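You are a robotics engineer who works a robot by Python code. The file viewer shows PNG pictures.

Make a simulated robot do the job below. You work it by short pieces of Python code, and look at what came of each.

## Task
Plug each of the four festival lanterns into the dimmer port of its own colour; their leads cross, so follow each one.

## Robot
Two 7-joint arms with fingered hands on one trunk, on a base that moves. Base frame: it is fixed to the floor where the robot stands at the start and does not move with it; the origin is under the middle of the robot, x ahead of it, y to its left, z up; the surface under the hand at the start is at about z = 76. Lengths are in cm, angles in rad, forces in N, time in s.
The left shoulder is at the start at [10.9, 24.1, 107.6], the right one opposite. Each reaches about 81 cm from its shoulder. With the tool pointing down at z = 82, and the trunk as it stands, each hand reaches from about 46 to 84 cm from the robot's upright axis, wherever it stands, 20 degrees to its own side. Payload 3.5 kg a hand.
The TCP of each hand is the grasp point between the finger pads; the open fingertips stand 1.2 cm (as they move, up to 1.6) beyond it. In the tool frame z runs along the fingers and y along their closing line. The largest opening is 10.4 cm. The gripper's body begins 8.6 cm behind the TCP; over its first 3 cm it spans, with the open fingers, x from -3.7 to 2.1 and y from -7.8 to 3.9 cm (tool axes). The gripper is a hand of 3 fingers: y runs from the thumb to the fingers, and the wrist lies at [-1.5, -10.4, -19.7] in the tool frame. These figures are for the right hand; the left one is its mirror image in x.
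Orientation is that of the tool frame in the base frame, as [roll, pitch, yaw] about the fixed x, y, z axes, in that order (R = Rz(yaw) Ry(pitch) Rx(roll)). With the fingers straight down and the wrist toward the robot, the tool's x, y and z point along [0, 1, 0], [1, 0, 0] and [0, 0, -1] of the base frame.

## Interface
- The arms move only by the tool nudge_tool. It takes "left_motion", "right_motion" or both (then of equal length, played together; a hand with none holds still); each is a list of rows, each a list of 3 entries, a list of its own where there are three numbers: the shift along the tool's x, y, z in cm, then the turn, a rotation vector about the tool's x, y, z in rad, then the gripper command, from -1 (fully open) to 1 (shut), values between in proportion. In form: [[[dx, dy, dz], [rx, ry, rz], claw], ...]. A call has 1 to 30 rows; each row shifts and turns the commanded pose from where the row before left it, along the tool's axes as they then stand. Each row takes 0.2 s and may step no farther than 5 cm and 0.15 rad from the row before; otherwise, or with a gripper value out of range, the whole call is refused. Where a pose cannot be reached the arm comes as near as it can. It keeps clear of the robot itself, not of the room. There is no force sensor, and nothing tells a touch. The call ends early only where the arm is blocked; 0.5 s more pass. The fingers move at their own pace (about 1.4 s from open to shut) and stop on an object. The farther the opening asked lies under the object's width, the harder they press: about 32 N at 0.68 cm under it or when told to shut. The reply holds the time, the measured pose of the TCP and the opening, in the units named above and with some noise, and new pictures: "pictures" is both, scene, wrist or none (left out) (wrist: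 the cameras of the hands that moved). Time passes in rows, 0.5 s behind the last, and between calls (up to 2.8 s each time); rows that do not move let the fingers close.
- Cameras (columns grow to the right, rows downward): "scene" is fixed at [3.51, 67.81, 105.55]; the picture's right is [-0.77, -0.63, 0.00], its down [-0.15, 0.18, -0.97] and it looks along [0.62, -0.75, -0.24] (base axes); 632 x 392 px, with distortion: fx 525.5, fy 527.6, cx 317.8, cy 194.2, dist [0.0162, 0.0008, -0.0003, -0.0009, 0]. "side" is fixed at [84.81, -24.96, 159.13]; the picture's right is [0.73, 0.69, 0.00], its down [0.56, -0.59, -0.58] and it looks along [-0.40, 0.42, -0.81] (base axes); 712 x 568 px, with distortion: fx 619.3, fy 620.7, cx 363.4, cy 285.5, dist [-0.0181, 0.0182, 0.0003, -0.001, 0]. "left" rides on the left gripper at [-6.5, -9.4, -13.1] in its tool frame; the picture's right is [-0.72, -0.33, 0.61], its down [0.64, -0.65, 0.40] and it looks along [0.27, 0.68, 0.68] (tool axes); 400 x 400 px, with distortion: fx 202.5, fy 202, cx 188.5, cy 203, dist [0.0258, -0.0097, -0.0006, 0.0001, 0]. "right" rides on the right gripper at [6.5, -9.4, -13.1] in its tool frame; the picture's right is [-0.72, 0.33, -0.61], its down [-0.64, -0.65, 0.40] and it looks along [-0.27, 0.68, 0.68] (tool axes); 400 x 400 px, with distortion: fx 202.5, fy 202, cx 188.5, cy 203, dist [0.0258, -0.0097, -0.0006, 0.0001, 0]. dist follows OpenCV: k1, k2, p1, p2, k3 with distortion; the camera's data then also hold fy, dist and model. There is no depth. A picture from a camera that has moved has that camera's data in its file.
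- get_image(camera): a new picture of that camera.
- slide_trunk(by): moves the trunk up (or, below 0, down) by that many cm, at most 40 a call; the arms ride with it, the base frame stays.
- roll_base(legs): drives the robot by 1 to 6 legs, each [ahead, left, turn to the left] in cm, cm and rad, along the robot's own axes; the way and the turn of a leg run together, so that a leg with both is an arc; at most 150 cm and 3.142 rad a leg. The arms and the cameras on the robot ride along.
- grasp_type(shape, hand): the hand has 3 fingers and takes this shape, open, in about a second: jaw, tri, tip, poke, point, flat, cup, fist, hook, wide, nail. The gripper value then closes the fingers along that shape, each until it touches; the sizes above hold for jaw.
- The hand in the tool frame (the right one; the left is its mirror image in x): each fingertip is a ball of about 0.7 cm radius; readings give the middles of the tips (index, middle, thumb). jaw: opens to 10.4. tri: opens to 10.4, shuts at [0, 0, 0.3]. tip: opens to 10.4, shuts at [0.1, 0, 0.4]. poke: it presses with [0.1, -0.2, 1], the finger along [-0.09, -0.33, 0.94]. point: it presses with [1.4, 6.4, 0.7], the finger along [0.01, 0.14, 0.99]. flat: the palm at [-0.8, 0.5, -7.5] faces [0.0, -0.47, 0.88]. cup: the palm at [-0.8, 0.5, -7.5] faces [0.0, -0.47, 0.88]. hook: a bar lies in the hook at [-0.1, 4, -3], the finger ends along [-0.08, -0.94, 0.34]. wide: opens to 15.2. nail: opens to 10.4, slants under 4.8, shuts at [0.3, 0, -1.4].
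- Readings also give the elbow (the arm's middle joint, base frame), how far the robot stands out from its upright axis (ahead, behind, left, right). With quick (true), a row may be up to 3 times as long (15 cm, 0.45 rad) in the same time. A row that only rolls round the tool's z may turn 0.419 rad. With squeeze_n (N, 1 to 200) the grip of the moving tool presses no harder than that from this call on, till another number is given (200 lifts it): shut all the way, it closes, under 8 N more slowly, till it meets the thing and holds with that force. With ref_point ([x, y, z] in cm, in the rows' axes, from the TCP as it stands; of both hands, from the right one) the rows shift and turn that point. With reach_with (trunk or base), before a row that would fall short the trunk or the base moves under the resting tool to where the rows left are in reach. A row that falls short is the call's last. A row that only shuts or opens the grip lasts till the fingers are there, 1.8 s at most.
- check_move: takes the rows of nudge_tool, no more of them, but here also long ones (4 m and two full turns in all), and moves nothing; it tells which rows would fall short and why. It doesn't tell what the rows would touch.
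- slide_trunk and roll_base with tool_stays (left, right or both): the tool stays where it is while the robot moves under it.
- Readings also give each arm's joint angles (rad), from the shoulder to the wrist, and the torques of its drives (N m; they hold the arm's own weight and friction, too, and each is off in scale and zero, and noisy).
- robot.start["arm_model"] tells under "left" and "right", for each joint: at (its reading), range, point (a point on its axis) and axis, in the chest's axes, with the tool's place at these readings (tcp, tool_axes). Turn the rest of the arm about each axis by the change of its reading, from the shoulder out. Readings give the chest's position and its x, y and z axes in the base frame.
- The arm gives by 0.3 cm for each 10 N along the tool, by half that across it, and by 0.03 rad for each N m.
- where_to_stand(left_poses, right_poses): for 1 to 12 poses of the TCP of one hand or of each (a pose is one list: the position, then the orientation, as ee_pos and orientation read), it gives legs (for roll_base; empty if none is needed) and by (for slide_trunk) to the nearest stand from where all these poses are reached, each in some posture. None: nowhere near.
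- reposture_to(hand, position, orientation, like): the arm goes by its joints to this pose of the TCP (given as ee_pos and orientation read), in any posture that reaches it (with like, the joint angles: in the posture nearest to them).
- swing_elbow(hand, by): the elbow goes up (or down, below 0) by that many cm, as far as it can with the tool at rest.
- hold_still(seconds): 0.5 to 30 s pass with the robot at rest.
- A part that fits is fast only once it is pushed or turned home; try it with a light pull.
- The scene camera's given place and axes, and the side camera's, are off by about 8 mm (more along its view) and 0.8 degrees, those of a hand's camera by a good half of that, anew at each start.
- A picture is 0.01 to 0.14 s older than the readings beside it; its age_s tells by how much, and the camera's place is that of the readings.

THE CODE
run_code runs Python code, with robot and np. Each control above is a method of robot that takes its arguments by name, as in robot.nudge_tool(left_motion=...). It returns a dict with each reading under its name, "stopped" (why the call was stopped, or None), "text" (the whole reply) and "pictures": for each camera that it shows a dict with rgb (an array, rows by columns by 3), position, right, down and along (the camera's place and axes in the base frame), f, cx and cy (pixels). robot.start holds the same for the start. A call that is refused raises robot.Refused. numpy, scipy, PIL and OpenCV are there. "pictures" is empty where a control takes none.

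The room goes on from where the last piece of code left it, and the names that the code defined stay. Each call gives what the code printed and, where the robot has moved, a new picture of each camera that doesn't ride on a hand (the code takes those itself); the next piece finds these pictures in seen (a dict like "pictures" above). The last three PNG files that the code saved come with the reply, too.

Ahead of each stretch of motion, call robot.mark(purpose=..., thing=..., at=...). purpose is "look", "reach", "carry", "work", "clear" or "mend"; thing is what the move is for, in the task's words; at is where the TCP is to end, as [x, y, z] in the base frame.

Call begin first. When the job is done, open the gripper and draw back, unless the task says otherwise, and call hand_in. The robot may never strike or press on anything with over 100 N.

Request:
begin()

```text
The code runs in /workdir/runs/start0.
time: 0.0
left_ee_pos: [48.72, 20.43, 109.63]
left_orientation: [3.14, -0.001, 1.571]
left_grip_width: 10.36
left_shape: jaw
left_fingertips: [[-0.59, 5.77, 0.31], [1.11, 5.92, 0.41], [0.04, -5.89, 0.16]]
left_joint angles: [1.92, 0.764, -0.86, 2.054, 1.347, -2.011, 1.1]
left_joint torques: [11.43, -1.09, 4.69, -1.7, -0.41, 0.13, -0.12]
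left_elbow: [33.73, 43.52, 111.74]
right_ee_pos: [42.03, -20.24, 101.52]
right_orientation: [-3.141, 0.0, 1.57]
right_grip_width: 10.35
right_shape: jaw
right_fingertips: [[0.55, 5.79, 0.31], [-1.02, 5.99, 0.41], [0.1, -5.85, 0.22]]
right_joint angles: [1.712, 0.876, -0.794, 2.457, 1.379, -2.011, 1.354]
right_joint torques: [9.65, 0.67, 3.95, -1.45, -0.49, 0.09, 0.08]
right_elbow: [31.71, -45.84, 107.49]
trunk travel left (down, up): [-17.5, 57.9]
robot x, y, heading: [0.31, -0.25, -0.004]
stands out: [56.4, 24.0, 50.8, 53.3]
chest position: [9.0, -0.07, 108.24]
chest axes: [[0.9685, 0.0, -0.2489], [0.0, 1.0, 0.0], [0.2489, 0.0, 0.9685]]
at 0 s; pictures: scene, side
```

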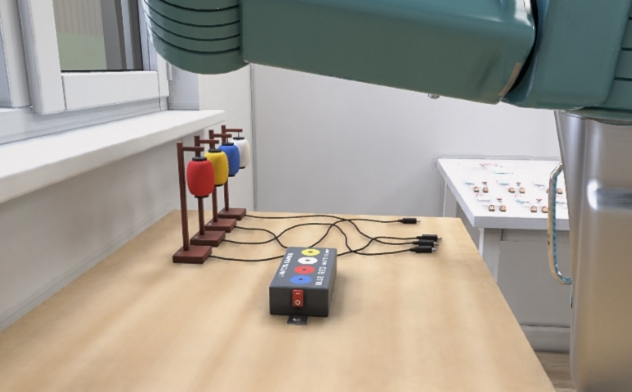

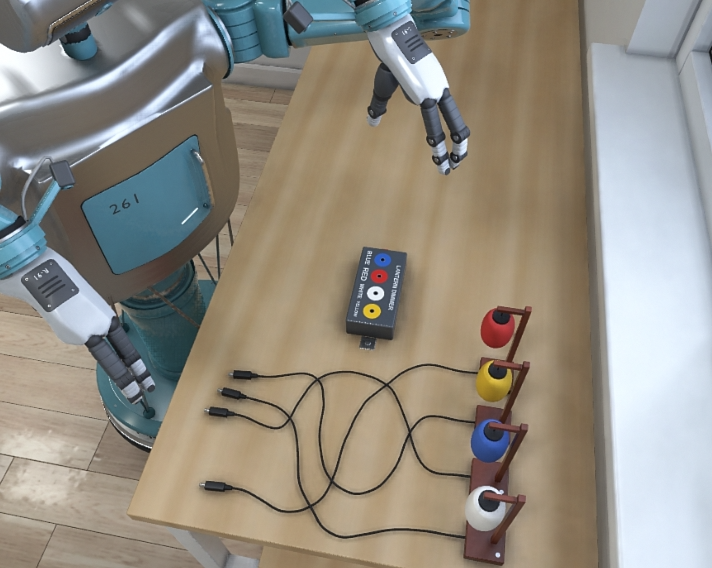

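```python
import numpy as np, cv2
from PIL import Image
print(robot.start.keys())
print(robot.start['arm_model'])
P={}
for c in ['scene','side','left','right']:
    r=robot.get_image(camera=c)
    P[c]=r['pictures'][c]
    print(c,{k:v for k,v in P[c].items() if k!='rgb'})
def save(img,name,s=1,box=None):
    if box is not None:
        x0,y0,x1,y1=box; img=img[y0:y1,x0:x1]
    img=cv2.resize(img,None,fx=s,fy=s,interpolation=cv2.INTER_CUBIC)
    Image.fromarray(img).save(name)
save(P['side']['rgb'],'a.png',3.5,(180,230,560,568))
save(P['scene']['rgb'],'b.png',4,(160,110,460,340))
save(np.hstack([P['left']['rgb'],P['right']['rgb']]),'c.png',2)
```

```text
dict_keys(['stopped', 'text', 'time', 'left_ee_pos', 'left_orientation', 'left_grip_width', 'left_shape', 'left_fingertips', 'left_joint angles', 'left_joint torques', 'left_elbow', 'right_ee_pos', 'right_orientation', 'right_grip_width', 'right_shape', 'right_fingertips', 'right_joint angles', 'right_joint torques', 'right_elbow', 'trunk travel left (down, up)', 'robot x, y, heading', 'stands out', 'chest position', 'chest axes', 'pictures', 'arm_model'])
{'left': {'at': [1.92039, 0.7648, -0.86097, 2.05425, 1.3467, -2.0101, 1.09938], 'range': [[-1.15192, 2.96706], [-0.40143, 2.56563], [-2.56563, 2.56563], [0.03491, 2.51327], [-2.86234, 2.86234], [-2.00713, 2.00713], [-3.00197, 3.00197]], 'point': [[2.0, 17.35, 0.0], [2.0, 24.05, 0.0], [8.13, 30.32, 2.24], [23.22, 43.36, 9.73], [24.63, 37.21, 16.64], [23.19, 21.94, 27.74], [27.49, 21.95, 24.31]], 'axis': [[0.0, -1.0, 0.0], [-0.3425, 0.0, 0.9395], [-0.6779, -0.6924, -0.2471], [0.6837, -0.4702, -0.558], [0.0759, 0.8064, -0.5865], [-0.5557, -0.4542, -0.6963], [-0.7816, -0.0001, 0.6238]], 'slides': [False, False, False, False, False, False, False], 'tcp': [38.22, 20.44, 11.24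], 'tool_axes': [[-0.0001, 1.0, 0.0], [0.9686, 0.0001, 0.2488], [0.2488, 0.0, -0.9686]]}, 'right': {'at': [1.71199, 0.87633, -0.7936, 2.4576, 1.37881, -2.0101, 1.35385], 'range': [[-1.15192, 2.96706], [-0.40143, 2.56563], [-2.56563, 2.56563], [0.03491, 2.51327], [-2.86234, 2.86234], [-2.00713, 2.00713], [-3.00197, 3.00197]], 'point': [[2.0, -17.35, 0.0], [2.0, -24.05, 0.0], [7.73, -31.0, 0.82], [22.38, -45.92, 4.93], [22.64, -38.42, 10.54], [18.65, -21.69, 18.44], [22.95, -21.69, 15.01]], 'axis': [[0.0, -1.0, 0.0], [0.1408, 0.0, -0.99], [0.6336, -0.7684, 0.0901], [-0.6339, -0.4488, 0.6299], [-0.2107, 0.8838, 0.4177], [0.6095, -0.2152, 0.763], [0.7813, 0.0001, -0.6241]], 'slides': [False, False, False, False, False, False, False], 'tcp': [33.67, -20.18, 1.93], 'tool_axes': [[-0.0001, 1.0, 0.0001], [0.9687, 0.0001, 0.2484], [0.2484, 0.0001, -0.9687]]}}
scene {'position': array([  3.51,  67.81, 105.55]), 'right': array([-0.7731, -0.6343,  0.    ]), 'down': array([-0.1494,  0.1821, -0.9719]), 'along': array([ 0.6164, -0.7514, -0.2355]), 'f': 525.5, 'cx': 317.8, 'cy': 194.2, 'fy': 527.6, 'dist': array([ 0.0162,  0.0008, -0.0003, -0.0009,  0.    ]), 'model': 'radial', 'age_s': 0.023}
side {'position': array([ 84.81, -24.96, 159.13]), 'right': array([0.7265, 0.6872, 0.    ]), 'down': array([ 0.5591, -0.5911, -0.5813]), 'along': array([-0.3995,  0.4223, -0.8137]), 'f': 619.3, 'cx': 363.4, 'cy': 285.5, 'fy': 620.7, 'dist': array([-0.0181,  0.0182,  0.0003, -0.001 ,  0.    ]), 'model': 'radial', 'age_s': 0.043}
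left {'position': array([ 39.43,  14.  , 122.64]), 'right': array([-0.3263, -0.7195, -0.613 ]), 'down': array([-0.653 ,  0.6405, -0.4042]), 'along': array([ 0.6835,  0.2684, -0.6788]), 'f': 202.5, 'cx': 188.5, 'cy': 203.0, 'fy': 202.0, 'dist': array([ 0.0258, -0.0097, -0.0006,  0.0001,  0.    ]), 'model': 'radial', 'age_s': 0.03}
right {'position': array([ 32.85, -13.76, 114.73]), 'right': array([ 0.3267, -0.7187,  0.6138]), 'down': array([-0.6514, -0.6418, -0.4047]), 'along': array([ 0.6848, -0.2676, -0.6778]), 'f': 202.5, 'cx': 188.5, 'cy': 203.0, 'fy': 202.0, 'dist': array([ 0.0258, -0.0097, -0.0006,  0.0001,  0.    ]), 'model': 'radial', 'age_s': 0.045}
at 0 s; pictures: a.png, b.png, c.png
```

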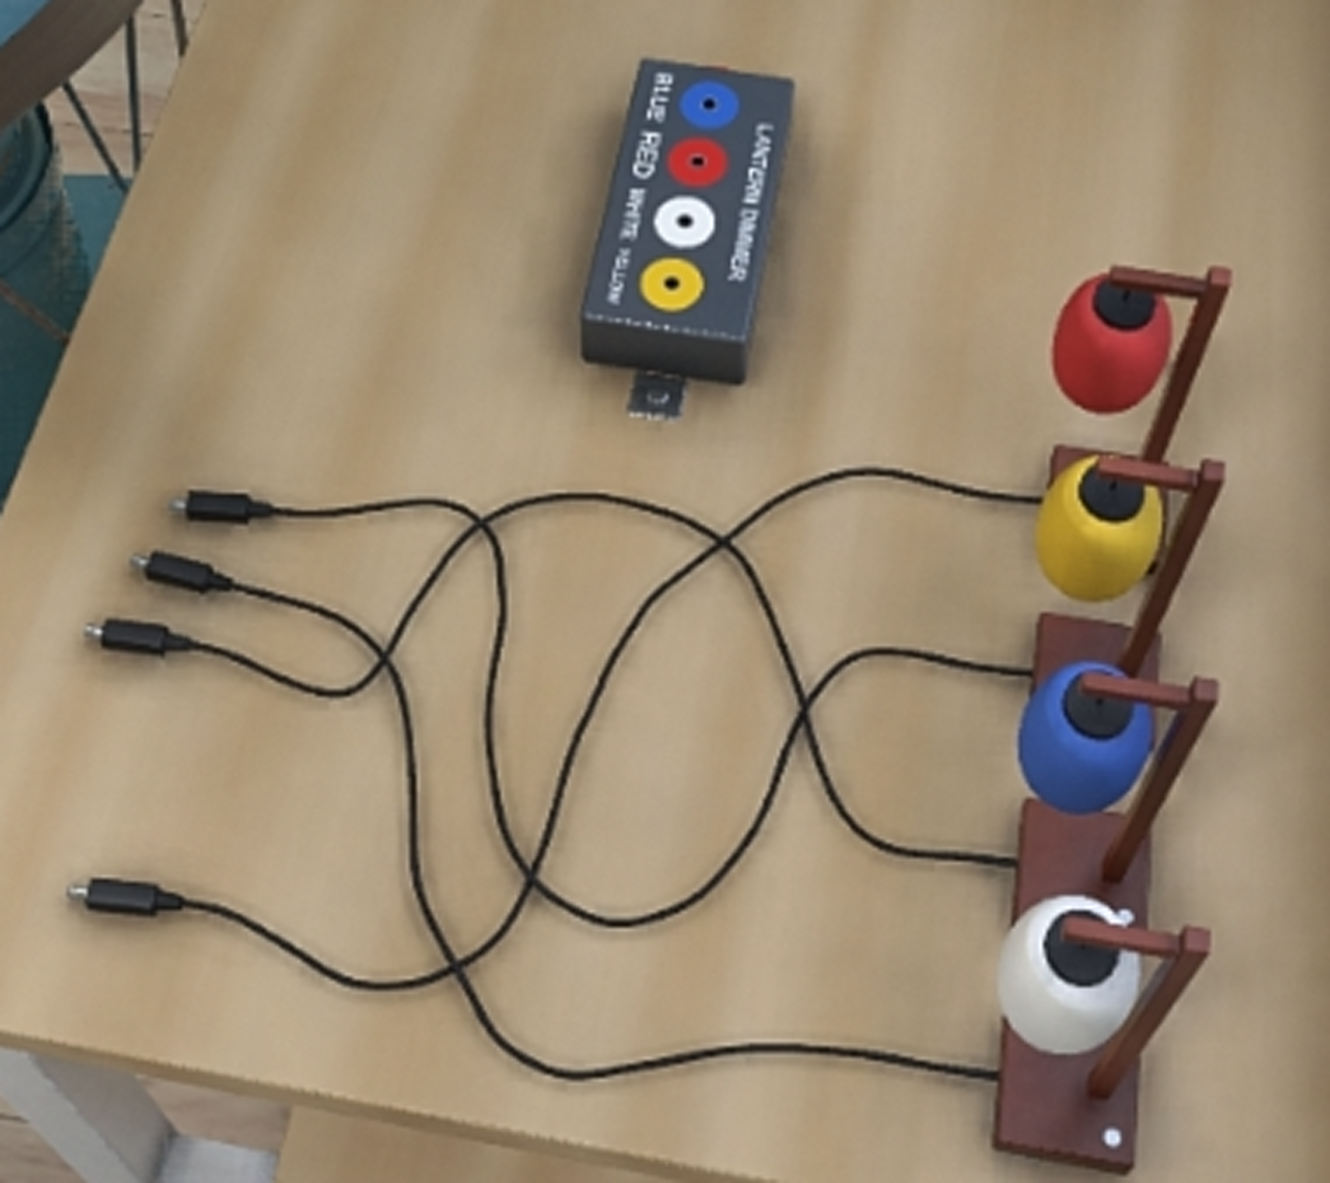

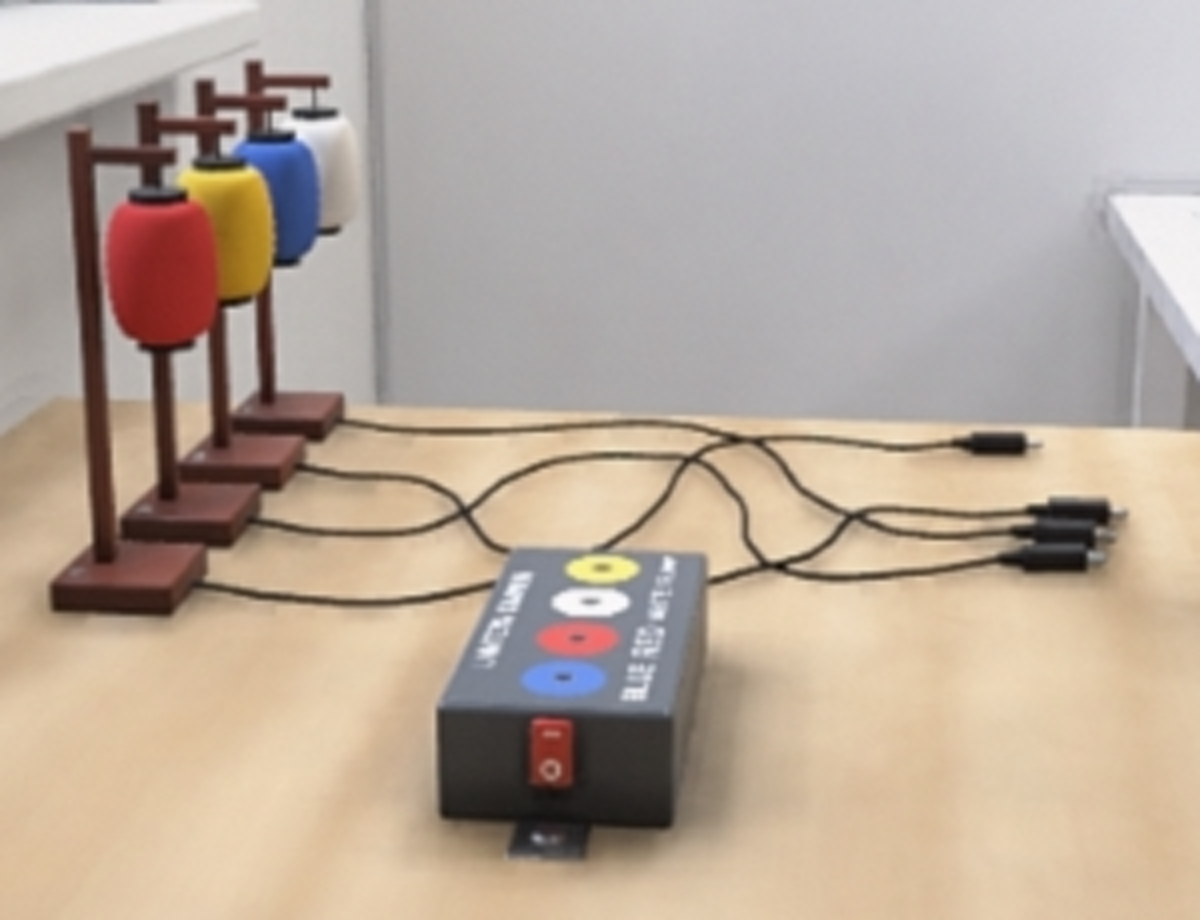

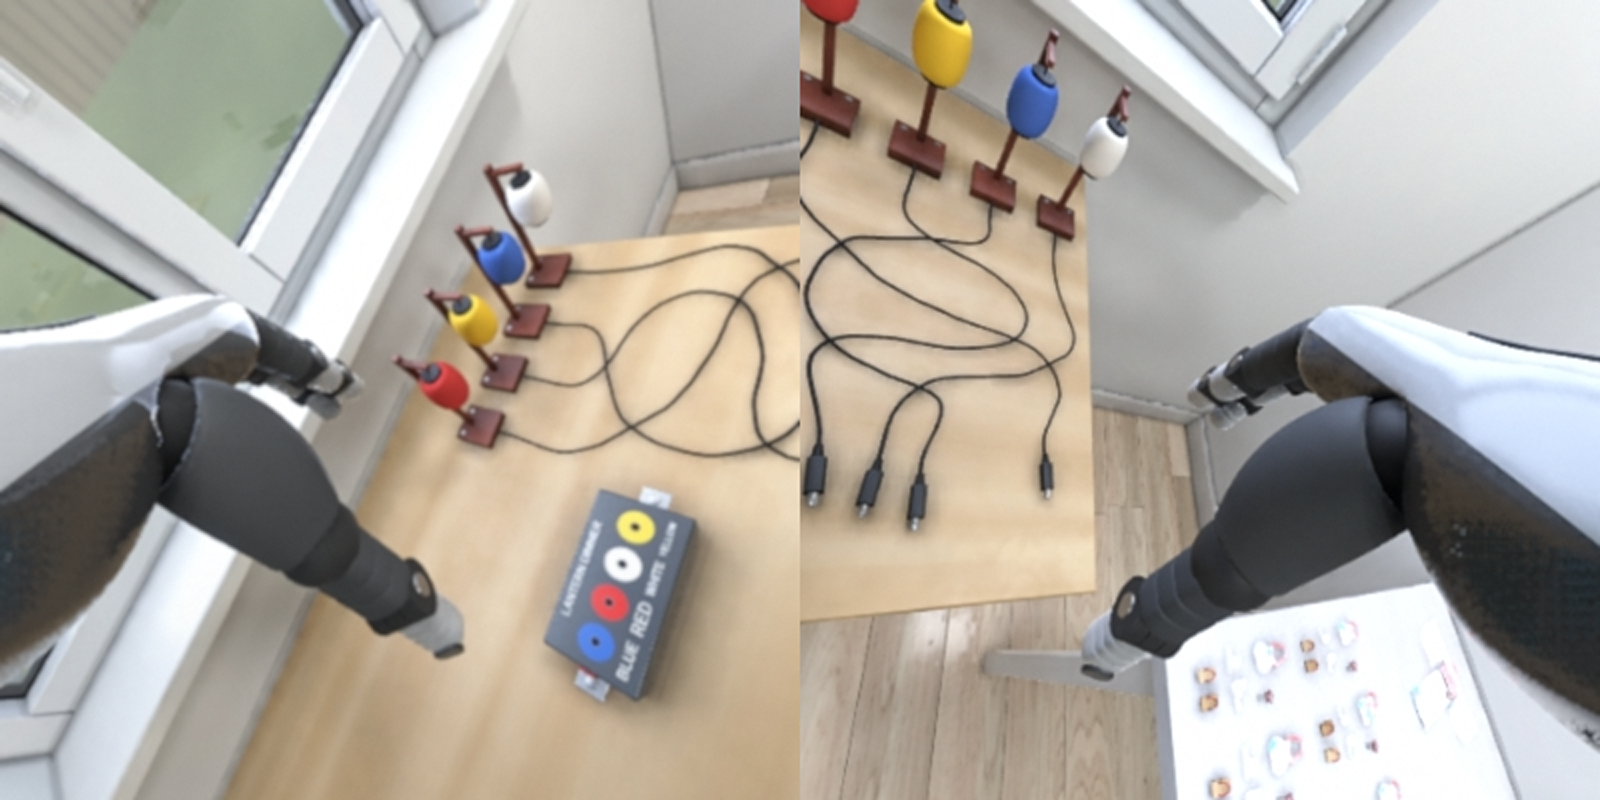

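```python
from scipy.spatial.transform import Rotation as Rot
def K(p): return np.array([[p['f'],0,p['cx']],[0,p.get('fy',p['f']),p['cy']],[0,0,1.]])
def Rc(p): return np.array([p['right'],p['down'],p['along']],float)
def ray(p,uv):
    n=cv2.undistortPoints(np.array([[uv]],float),K(p),np.array(p['dist'],float))[0,0]
    d=Rc(p).T@np.array([n[0],n[1],1]); return np.array(p['position'],float),d/np.linalg.norm(d)
def onz(p,uv,z):
    o,d=ray(p,uv); return o+d*(z-o[2])/d[2]
def proj(p,X):
    X=np.atleast_2d(np.array(X,float)); Y=(X-p['position'])@Rc(p).T
    return cv2.projectPoints(Y,np.zeros(3),np.zeros(3),K(p),np.array(p['dist'],float))[0][:,0]
def tri(obs):
    A=np.zeros((3,3));b=np.zeros(3)
    for p,uv in obs:
        o,d=ray(p,uv);M=np.eye(3)-np.outer(d,d);A+=M;b+=M@o
    X=np.linalg.solve(A,b)
    return X,[np.round(proj(p,X)[0]-uv,1) for p,uv in obs]
np.set_printoptions(precision=2,suppress=True,linewidth=150)
# average several frames to cut the grain
def avg(c,n=8):
    ims=[]
    for i in range(n):
        p=robot.get_image(camera=c)['pictures'][c]; ims.append(p['rgb'].astype(float))
    p=dict(p); p['rgb']=np.clip(np.mean(ims,0)+.5,0,255).astype(np.uint8); return p
for c in P: P[c]=avg(c)
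P0=dict(P)
def grid(img,name,s,box,step=10):
    x0,y0,x1,y1=box
    im=cv2.resize(img[y0:y1,x0:x1],None,fx=s,fy=s,interpolation=cv2.INTER_CUBIC).copy()
    for x in range((x0//step+1)*step,x1,step):
        X=int((x-x0+.5)*s); cv2.line(im,(X,0),(X,8),(255,0,0),1); cv2.putText(im,str(x),(X-12,20),0,.4,(255,0,0),1)
    for y in range((y0//step+1)*step,y1,step):
        Y=int((y-y0+.5)*s); cv2.line(im,(0,Y),(8,Y),(255,0,0),1); cv2.putText(im,str(y),(10,Y+4),0,.4,(255,0,0),1)
    if name: Image.fromarray(im).save(name)
    return im
grid(P['side']['rgb'],'a.png',8,(190,355,350,530))
grid(P['side']['rgb'],'b.png',8,(320,235,440,460))
grid(P['right']['rgb'],'c.png',6,(0,70,170,320))
```

```text
at 0 s; pictures: a.png, b.png, c.png
```

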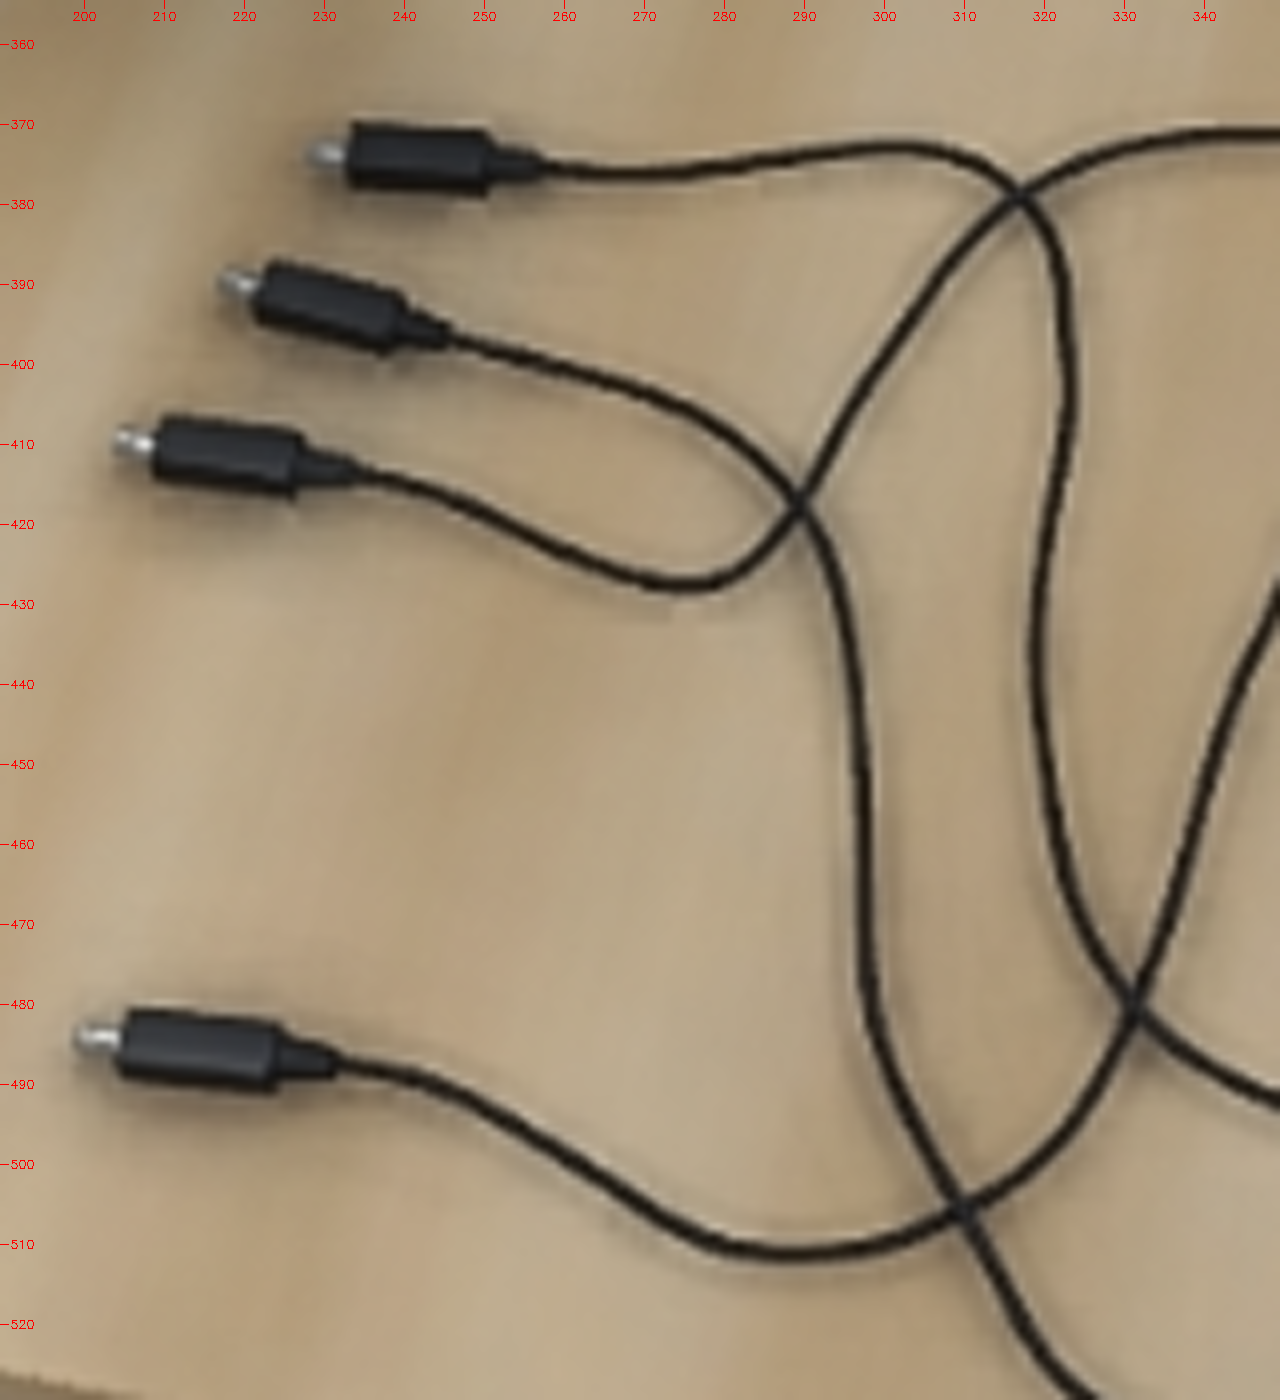

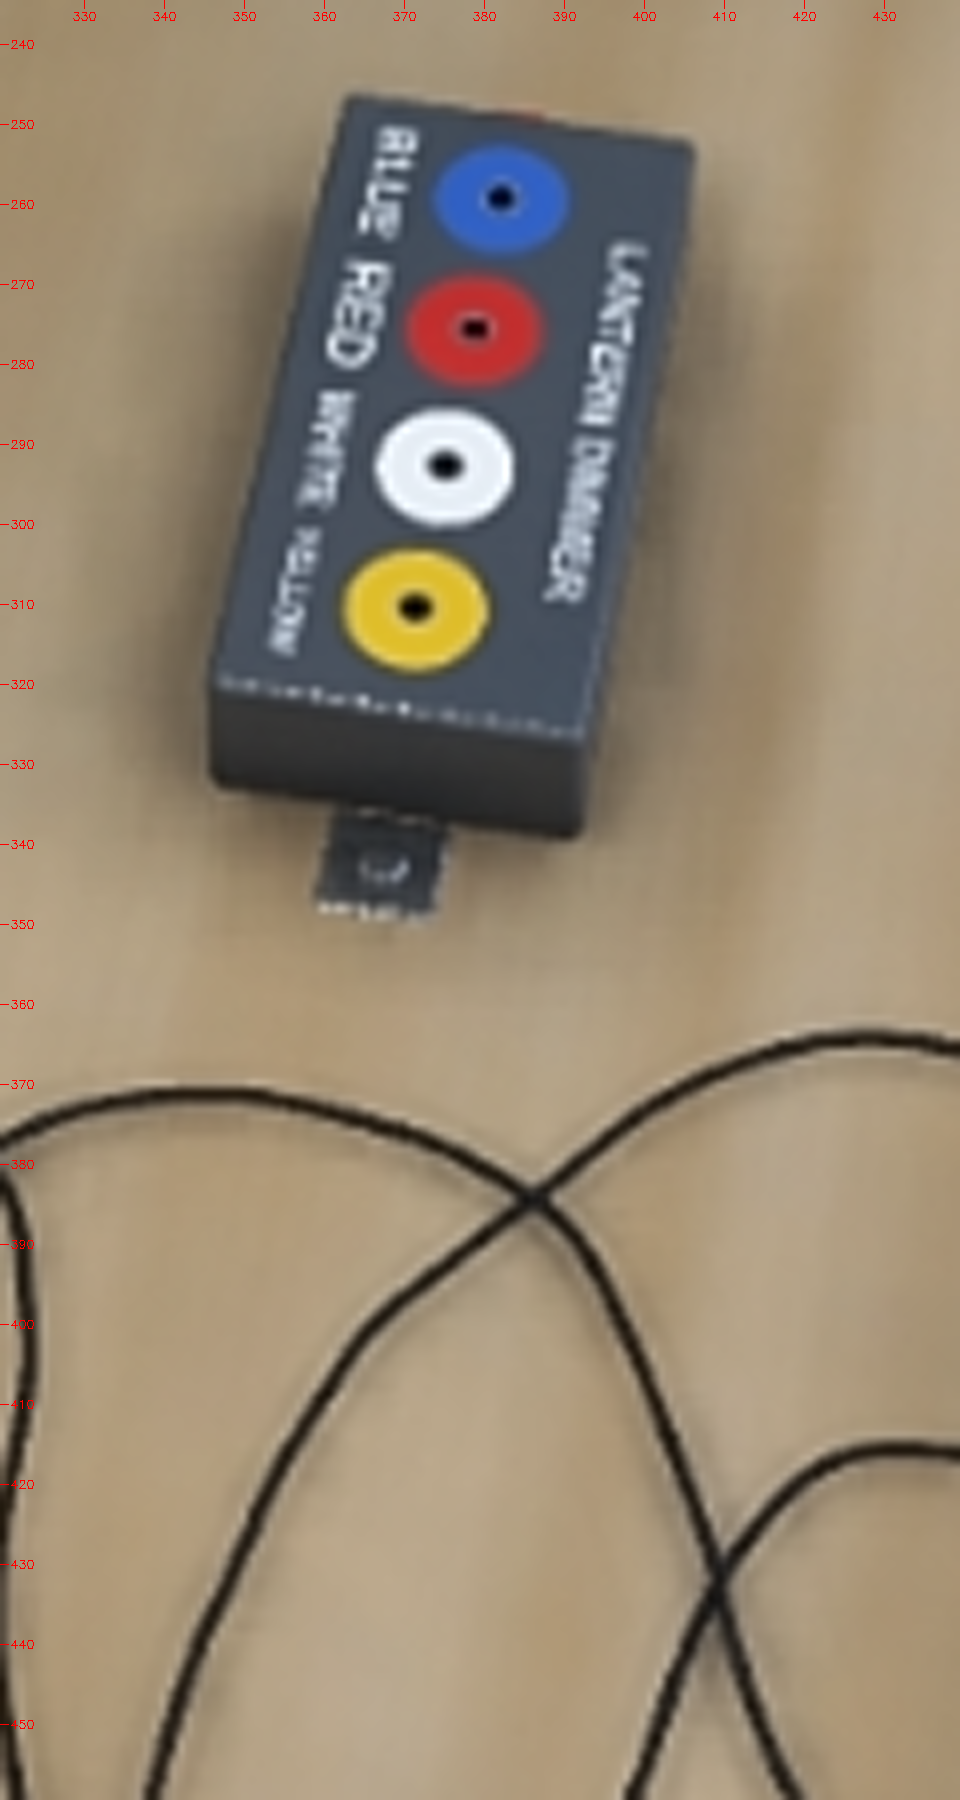

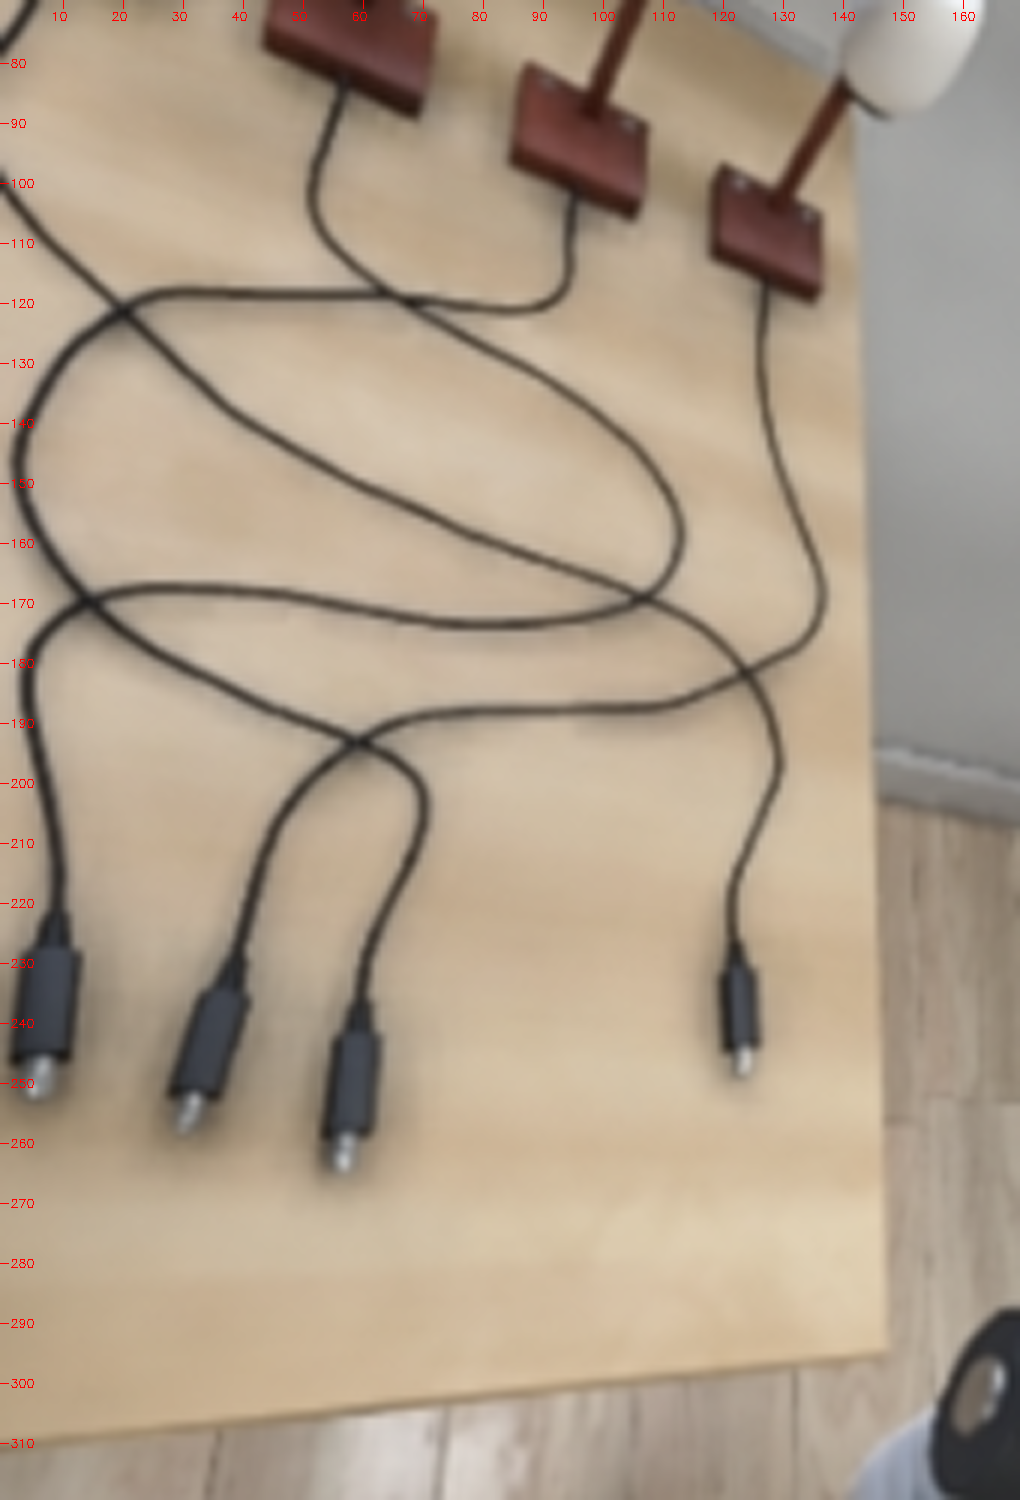

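```python
grid(P['scene']['rgb'],'a.png',8,(265,200,455,335))
grid(P['left']['rgb'],'b.png',6,(220,110,400,360))
grid(P['side']['rgb'],'c.png',6,(400,295,545,568))
```

```text
at 0 s; pictures: a.png, b.png, c.png
```

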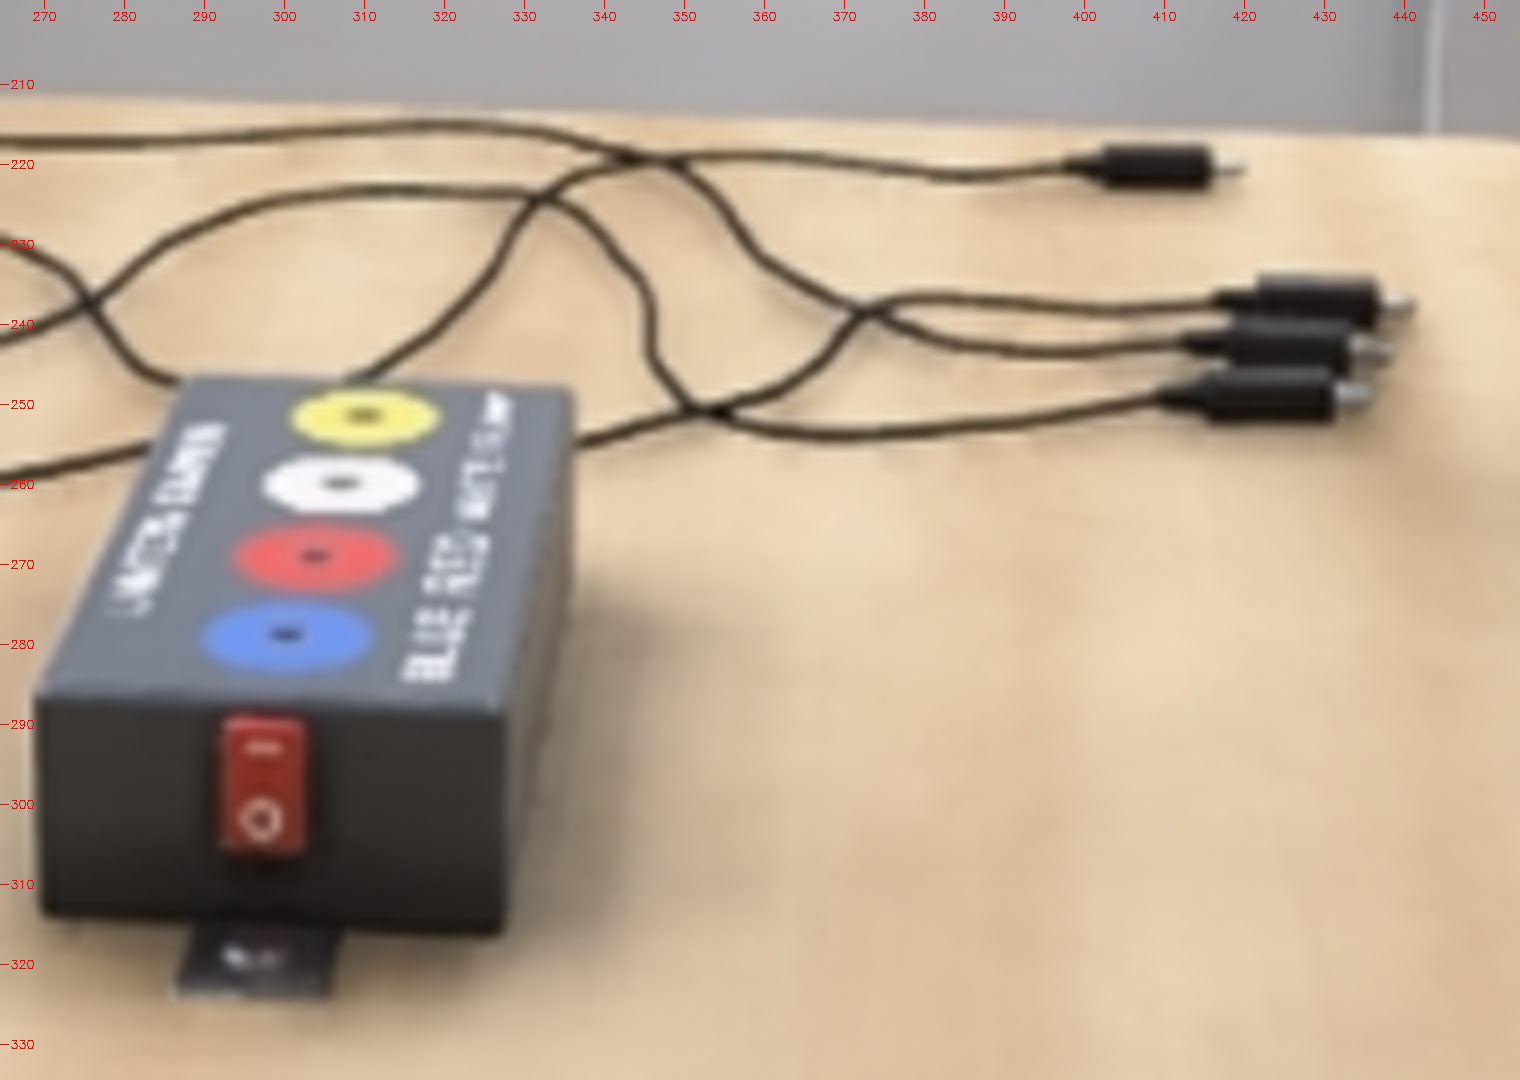

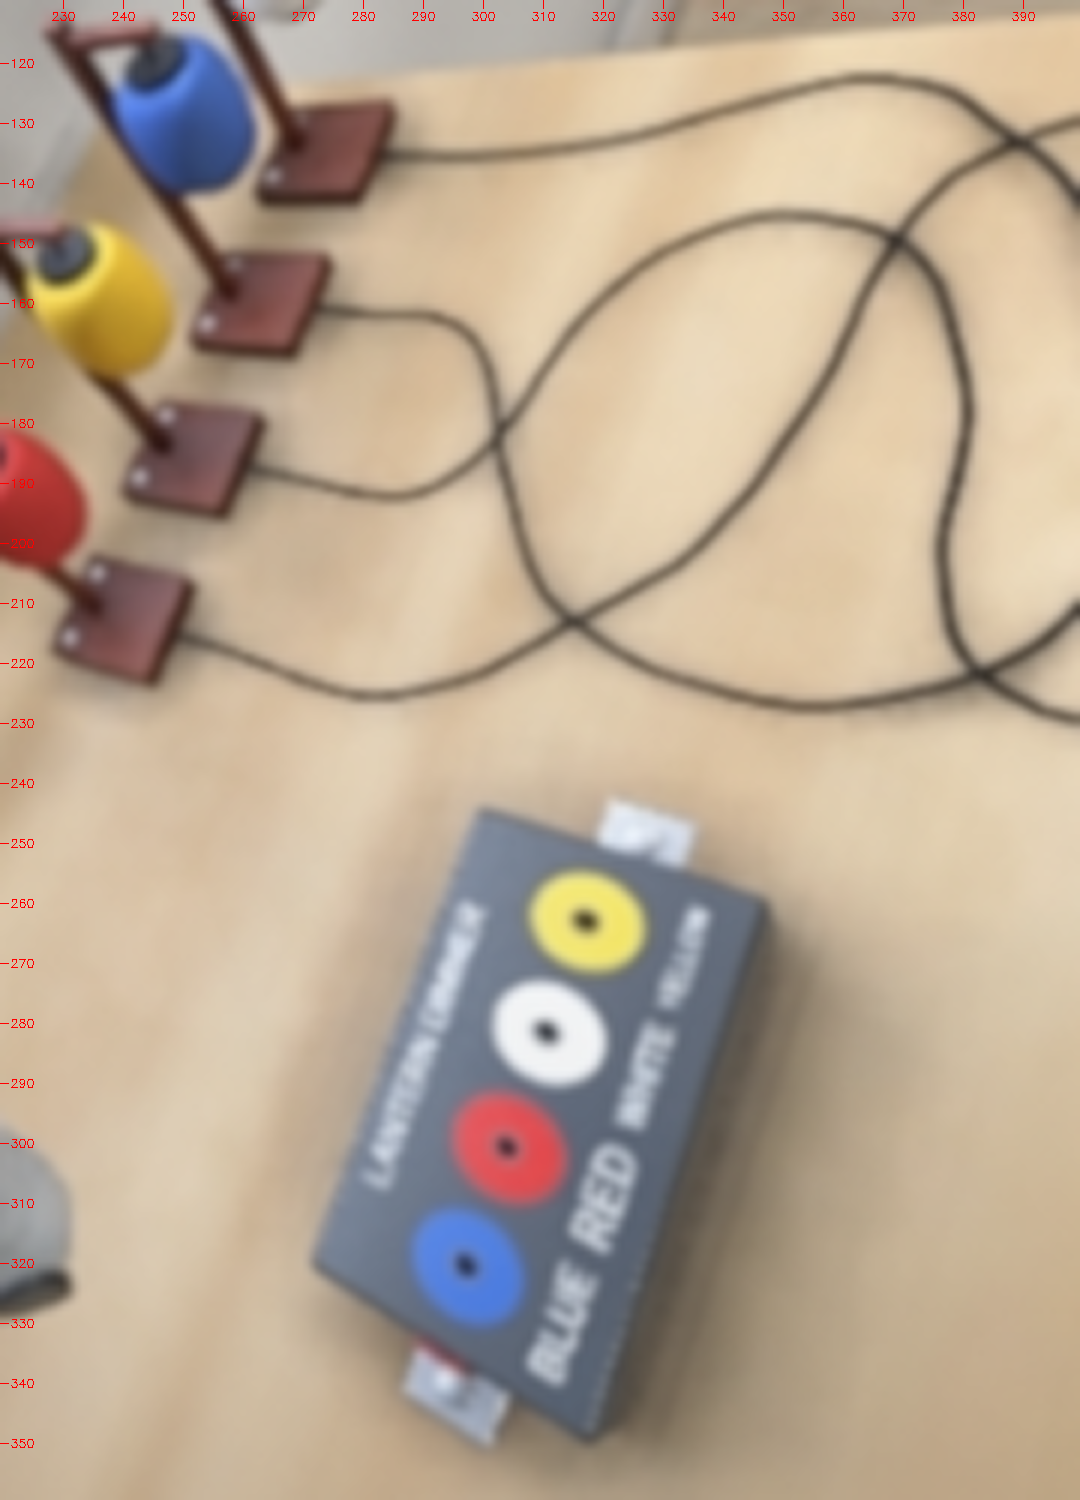

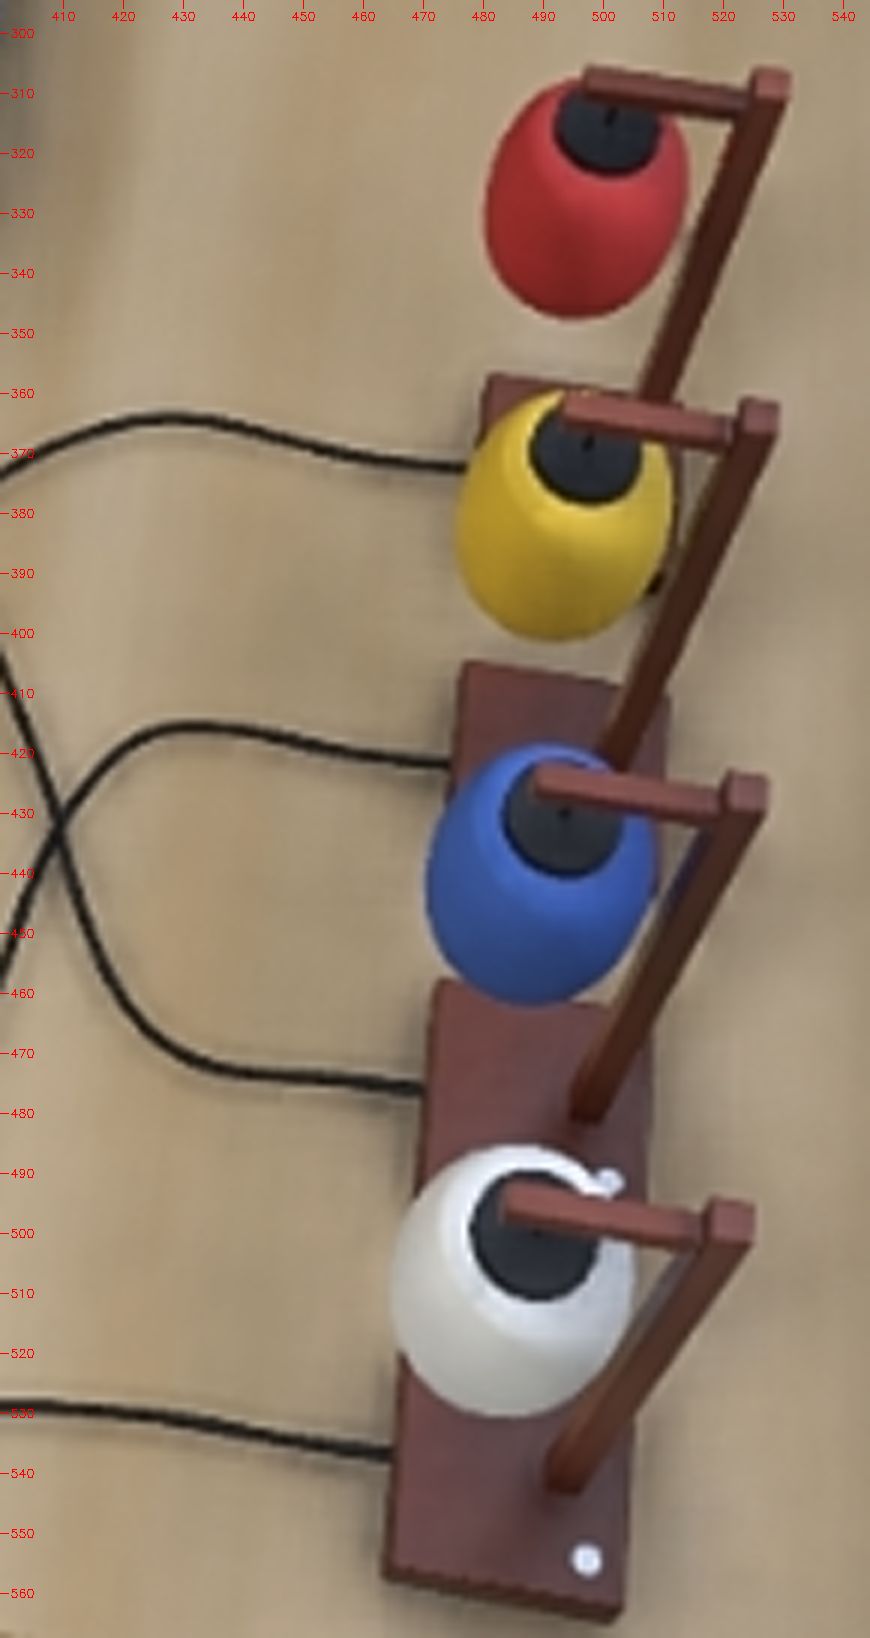

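```python
from scipy.optimize import least_squares
def Z(s,x0,y0): return lambda X,Y:(x0+X/s-.5,y0+Y/s-.5)
sa,sb,sc=Z(8,190,355),Z(8,320,235),Z(6,400,295); ce=Z(8,265,200); le=Z(6,220,110); ri=Z(6,0,70)
O={'side':dict(tA=sa(305,153),eA=sa(545,167),tB=sa(218,283),eB=sa(452,338),tC=sa(112,441),eC=sa(356,473),tD=sa(75,1036),eD=sa(338,1065),
 X1=sa(1019,197),X2=sa(800,507),X3=sa(1135,1012),X4=sa(962,1212),X5=sb(535,1197),X6=sb(718,1588),pb=sb(501,198),pr=sb(475,328),pw=sb(445,465),py=sb(415,607),
 c1=sb(346,94),c2=sb(697,143),c3=sb(585,738),c4=sb(212,680),Ly=sc(449,765),Lb=sc(424,1089),Lw=sc(392,1454)),
 'scene':dict(X6=ce(90,303),X3=ce(541,198),X4=ce(650,160),X2=ce(870,313),X1=ce(705,411),py=ce(364,415),pw=ce(340,483),pr=ce(315,556),pb=ce(286,635),
 tD=ce(1245,169),tC=ce(1415,305),tB=ce(1392,351),tA=ce(1375,395),eD=ce(1063,166),eC=ce(1213,300),eB=ce(1180,342),eA=ce(1157,398),c2=ce(35,693),c1=ce(505,710),c4=ce(575,388),c3=ce(185,375)),
 'left':dict(X4=le(1019,143),X3=le(896,240),X6=le(499,437),X5=le(574,622),X1=le(982,674),py=le(585,921),pw=le(546,1032),pr=le(506,1147),pb=le(466,1266),c3=le(481,807),c4=le(768,902),c1=le(597,1443),c2=le(312,1265),Lw=le(380,155),Lb=le(317,307),Ly=le(248,466)),
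 'right':dict(X5=ri(123,312),X6=ri(405,301),X1=ri(90,602),X3=ri(645,598),X4=ri(745,673),X2=ri(359,741),tA=ri(36,1097),tB=ri(184,1132),tC=ri(342,1172),tD=ri(742,1077),eA=ri(58,910),eB=ri(239,953),eC=ri(362,998),eD=ri(736,942),Ly=ri(345,75),Lb=ri(575,195),Lw=ri(766,283))}
names=sorted({k for c in O for k in O[c]})
X0={}
for n in names:
    X0[n],res=tri([(P0[c],O[c][n]) for c in O if n in O[c]])
def adj(p,d):
    q=dict(p); R=Rc(p); q['position']=np.array(p['position'])+R.T@d[:3]
    R2=Rot.from_rotvec(d[3:]).as_matrix()@R; q['right'],q['down'],q['along']=R2; return q
cams=list(O)
def resf(x):
    r=[];X=dict(zip(names,x[24:].reshape(-1,3)))
    for i,c in enumerate(cams):
        d=x[6*i:6*i+6]; q=adj(P0[c],d); k=1 if c in('side','scene') else .55
        r+=list(d[:3]/(np.array([.45,.45,.7])*k))+list(d[3:]/(.008*k))
        ns=list(O[c]); r+=list(((proj(q,[X[n] for n in ns])-np.array([O[c][n] for n in ns]))/.4).ravel())
    for grp,s in [(['pb','pr','pw','py'],.02),(['c1','c2','c3','c4'],.05),(['X1','X2','X3','X4','X5','X6'],.08),(['tA','tB','tC','tD','eA','eB','eC','eD'],.05)]:
        z=np.array([X[n][2] for n in grp]); r+=list((z-z.mean())/s)
    return np.array(r)
x0=np.r_[np.zeros(24),np.ravel([X0[n] for n in names])]
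S=least_squares(resf,x0,loss='soft_l1')
X=dict(zip(names,S.x[24:].reshape(-1,3)))
C={c:adj(P0[c],S.x[6*i:6*i+6]) for i,c in enumerate(cams)}
for i,c in enumerate(cams): print(c,S.x[6*i:6*i+3],np.degrees(S.x[6*i+3:6*i+6]))
for n in names: print(n,X[n],X0[n],[np.round(proj(C[c],X[n])[0]-O[c][n],1) for c in cams if n in O[c]])
for k in 'ABCD':
    u=X['t'+k]-X['e'+k]; print(k,np.linalg.norm(u),np.degrees(np.arctan2(u[1],u[0])))
print(np.linalg.norm(X['pb']-X['py'])/3, np.degrees(np.arctan2(*(X['pb']-X['py'])[1::-1])))
```

```text
side [-0.28 -0.25 -0.65] [-0.26  0.    0.09]
scene [ 0.   -0.69 -2.2 ] [ 0.15  0.13 -0.09]
left [ 0.23 -0.02  0.06] [-0.01 -0.26  0.02]
right [-0.13 -0.13  0.47] [-0.07 -0.16  0.07]
Lb [75.96  5.04 76.97] [76.39  5.18 76.53] [array([-0.2,  0.2]), array([-0. ,  0.3]), array([-0. , -0.7])]
Lw [80.31 -1.63 76.94] [80.78 -1.53 76.55] [array([0. , 0.1]), array([0.4, 0. ]), array([-0.2, -0.6])]
Ly [71.63 11.63 77.17] [72.03 11.88 76.79] [array([ 0.2, -0.4]), array([ 0. , -0.2]), array([0.1, 0.8])]
X1 [50.42  1.12 76.57] [50.63  1.25 76.14] [array([1. , 0.4]), array([2.5, 0. ]), array([ 0.1, -0.2]), array([-0.3, -0.1])]
X2 [51.78 -5.93 76.56] [51.86 -5.95 76.12] [array([-0.3, -0.4]), array([-1.4,  0.2]), array([0.3, 0.1])]
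X3 [62.67 -8.22 76.57] [62.88 -8.23 76.19] [array([-0.1, -0.2]), array([-0.4,  0.3]), array([0.1, 0. ]), array([0.4, 0. ])]
X4 [ 62.92 -12.54  76.54] [ 63.08 -12.6   76.15] [array([-0.4, -0.3]), array([-1.7,  0.1]), array([-0.2, -0. ]), array([0.4, 0.3])]
X5 [58.34  7.57 76.58] [58.67  7.79 75.97] [array([-0.3,  0.1]), array([-0.4,  0.3]), array([0.1, 0. ])]
X6 [65.83  4.26 76.53] [66.    4.3  76.24] [array([ 0.3, -0.4]), array([-0.1, -0.1]), array([ 0.2, -0.3]), array([0. , 0.7])]
c1 [39.58 22.19 80.12] [39.81 22.2  79.72] [array([-0.4, -0. ]), array([0.1, 0. ]), array([-0.3, -0.1])]
c2 [45.72 26.27 80.11] [45.92 26.22 79.73] [array([-0.3, -0.1]), array([-0.2, -0.1]), array([ 0., -0.])]
c3 [53.76 13.94 80.13] [54.02 13.88 79.69] [array([0.2, 0.2]), array([0.6, 0. ]), array([-0.3,  0.1])]
c4 [47.63  9.98 80.13] [47.9   9.95 79.65] [array([-0.5, -0.1]), array([-0.2,  0.2]), array([-0.1, -0.1])]
eA [43.52 -4.7  76.84] [43.64 -4.61 76.36] [array([0. , 0.1]), array([-0.2, -0.2]), array([-0.1,  0.2])]
eB [44.94 -8.17 76.84] [45.08 -8.11 76.34] [array([0. , 0.1]), array([-0.2, -0.2]), array([-0.2,  0.2])]
eC [ 45.72 -11.08  76.85] [ 45.87 -11.05  76.34] [array([0. , 0.1]), array([-0., -0.]), array([-0.1,  0. ])]
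eD [ 53.75 -18.1   76.84] [ 53.95 -18.17  76.32] [array([0. , 0.1]), array([ 0.4, -0. ]), array([-0.1, -0.2])]
pb [43.9  22.38 80.27] [44.11 22.36 79.86] [array([ 0.2, -0.1]), array([ 0., -0.]), array([ 0.1, -0. ])]
pr [45.76 19.55 80.27] [45.98 19.53 79.84] [array([0.1, 0. ]), array([-0.1, -0.1]), array([0.2, 0.1])]
pw [47.63 16.7  80.27] [47.85 16.67 79.82] [array([0.3, 0. ]), array([ 0.1, -0.1]), array([0.1, 0.1])]
py [49.48 13.85 80.28] [49.72 13.81 79.83] [array([0.3, 0.1]), array([0.1, 0.1]), array([0.1, 0.1])]
tA [40.01 -7.61 76.85] [40.13 -7.54 76.37] [array([-0.1, -0. ]), array([-0.2,  0.1]), array([-0. ,  0.1])]
tB [ 40.95 -10.4   76.85] [ 41.1  -10.35  76.36] [array([ 0.1, -0. ]), array([0.2, 0.1]), array([ 0.1, -0.1])]
tC [ 42.02 -13.71  76.83] [ 42.18 -13.69  76.3 ] [array([-0.,  0.]), array([ 0.4, -0. ]), array([-0. , -0.4])]
tD [ 50.15 -20.83  76.83] [ 50.35 -20.91  76.27] [array([0. , 0.1]), array([ 0.5, -0.1]), array([-0.1, -0.4])]
A 4.559529432108329 -140.32449255499668
B 4.571879832961613 -150.79070622226038
C 4.539303656866966 -144.5601161210371
D 4.512959480790802 -142.79782938462824
3.396415270463254 123.21714855147077
at 0 s; pictures: none, as the robot has not moved
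```

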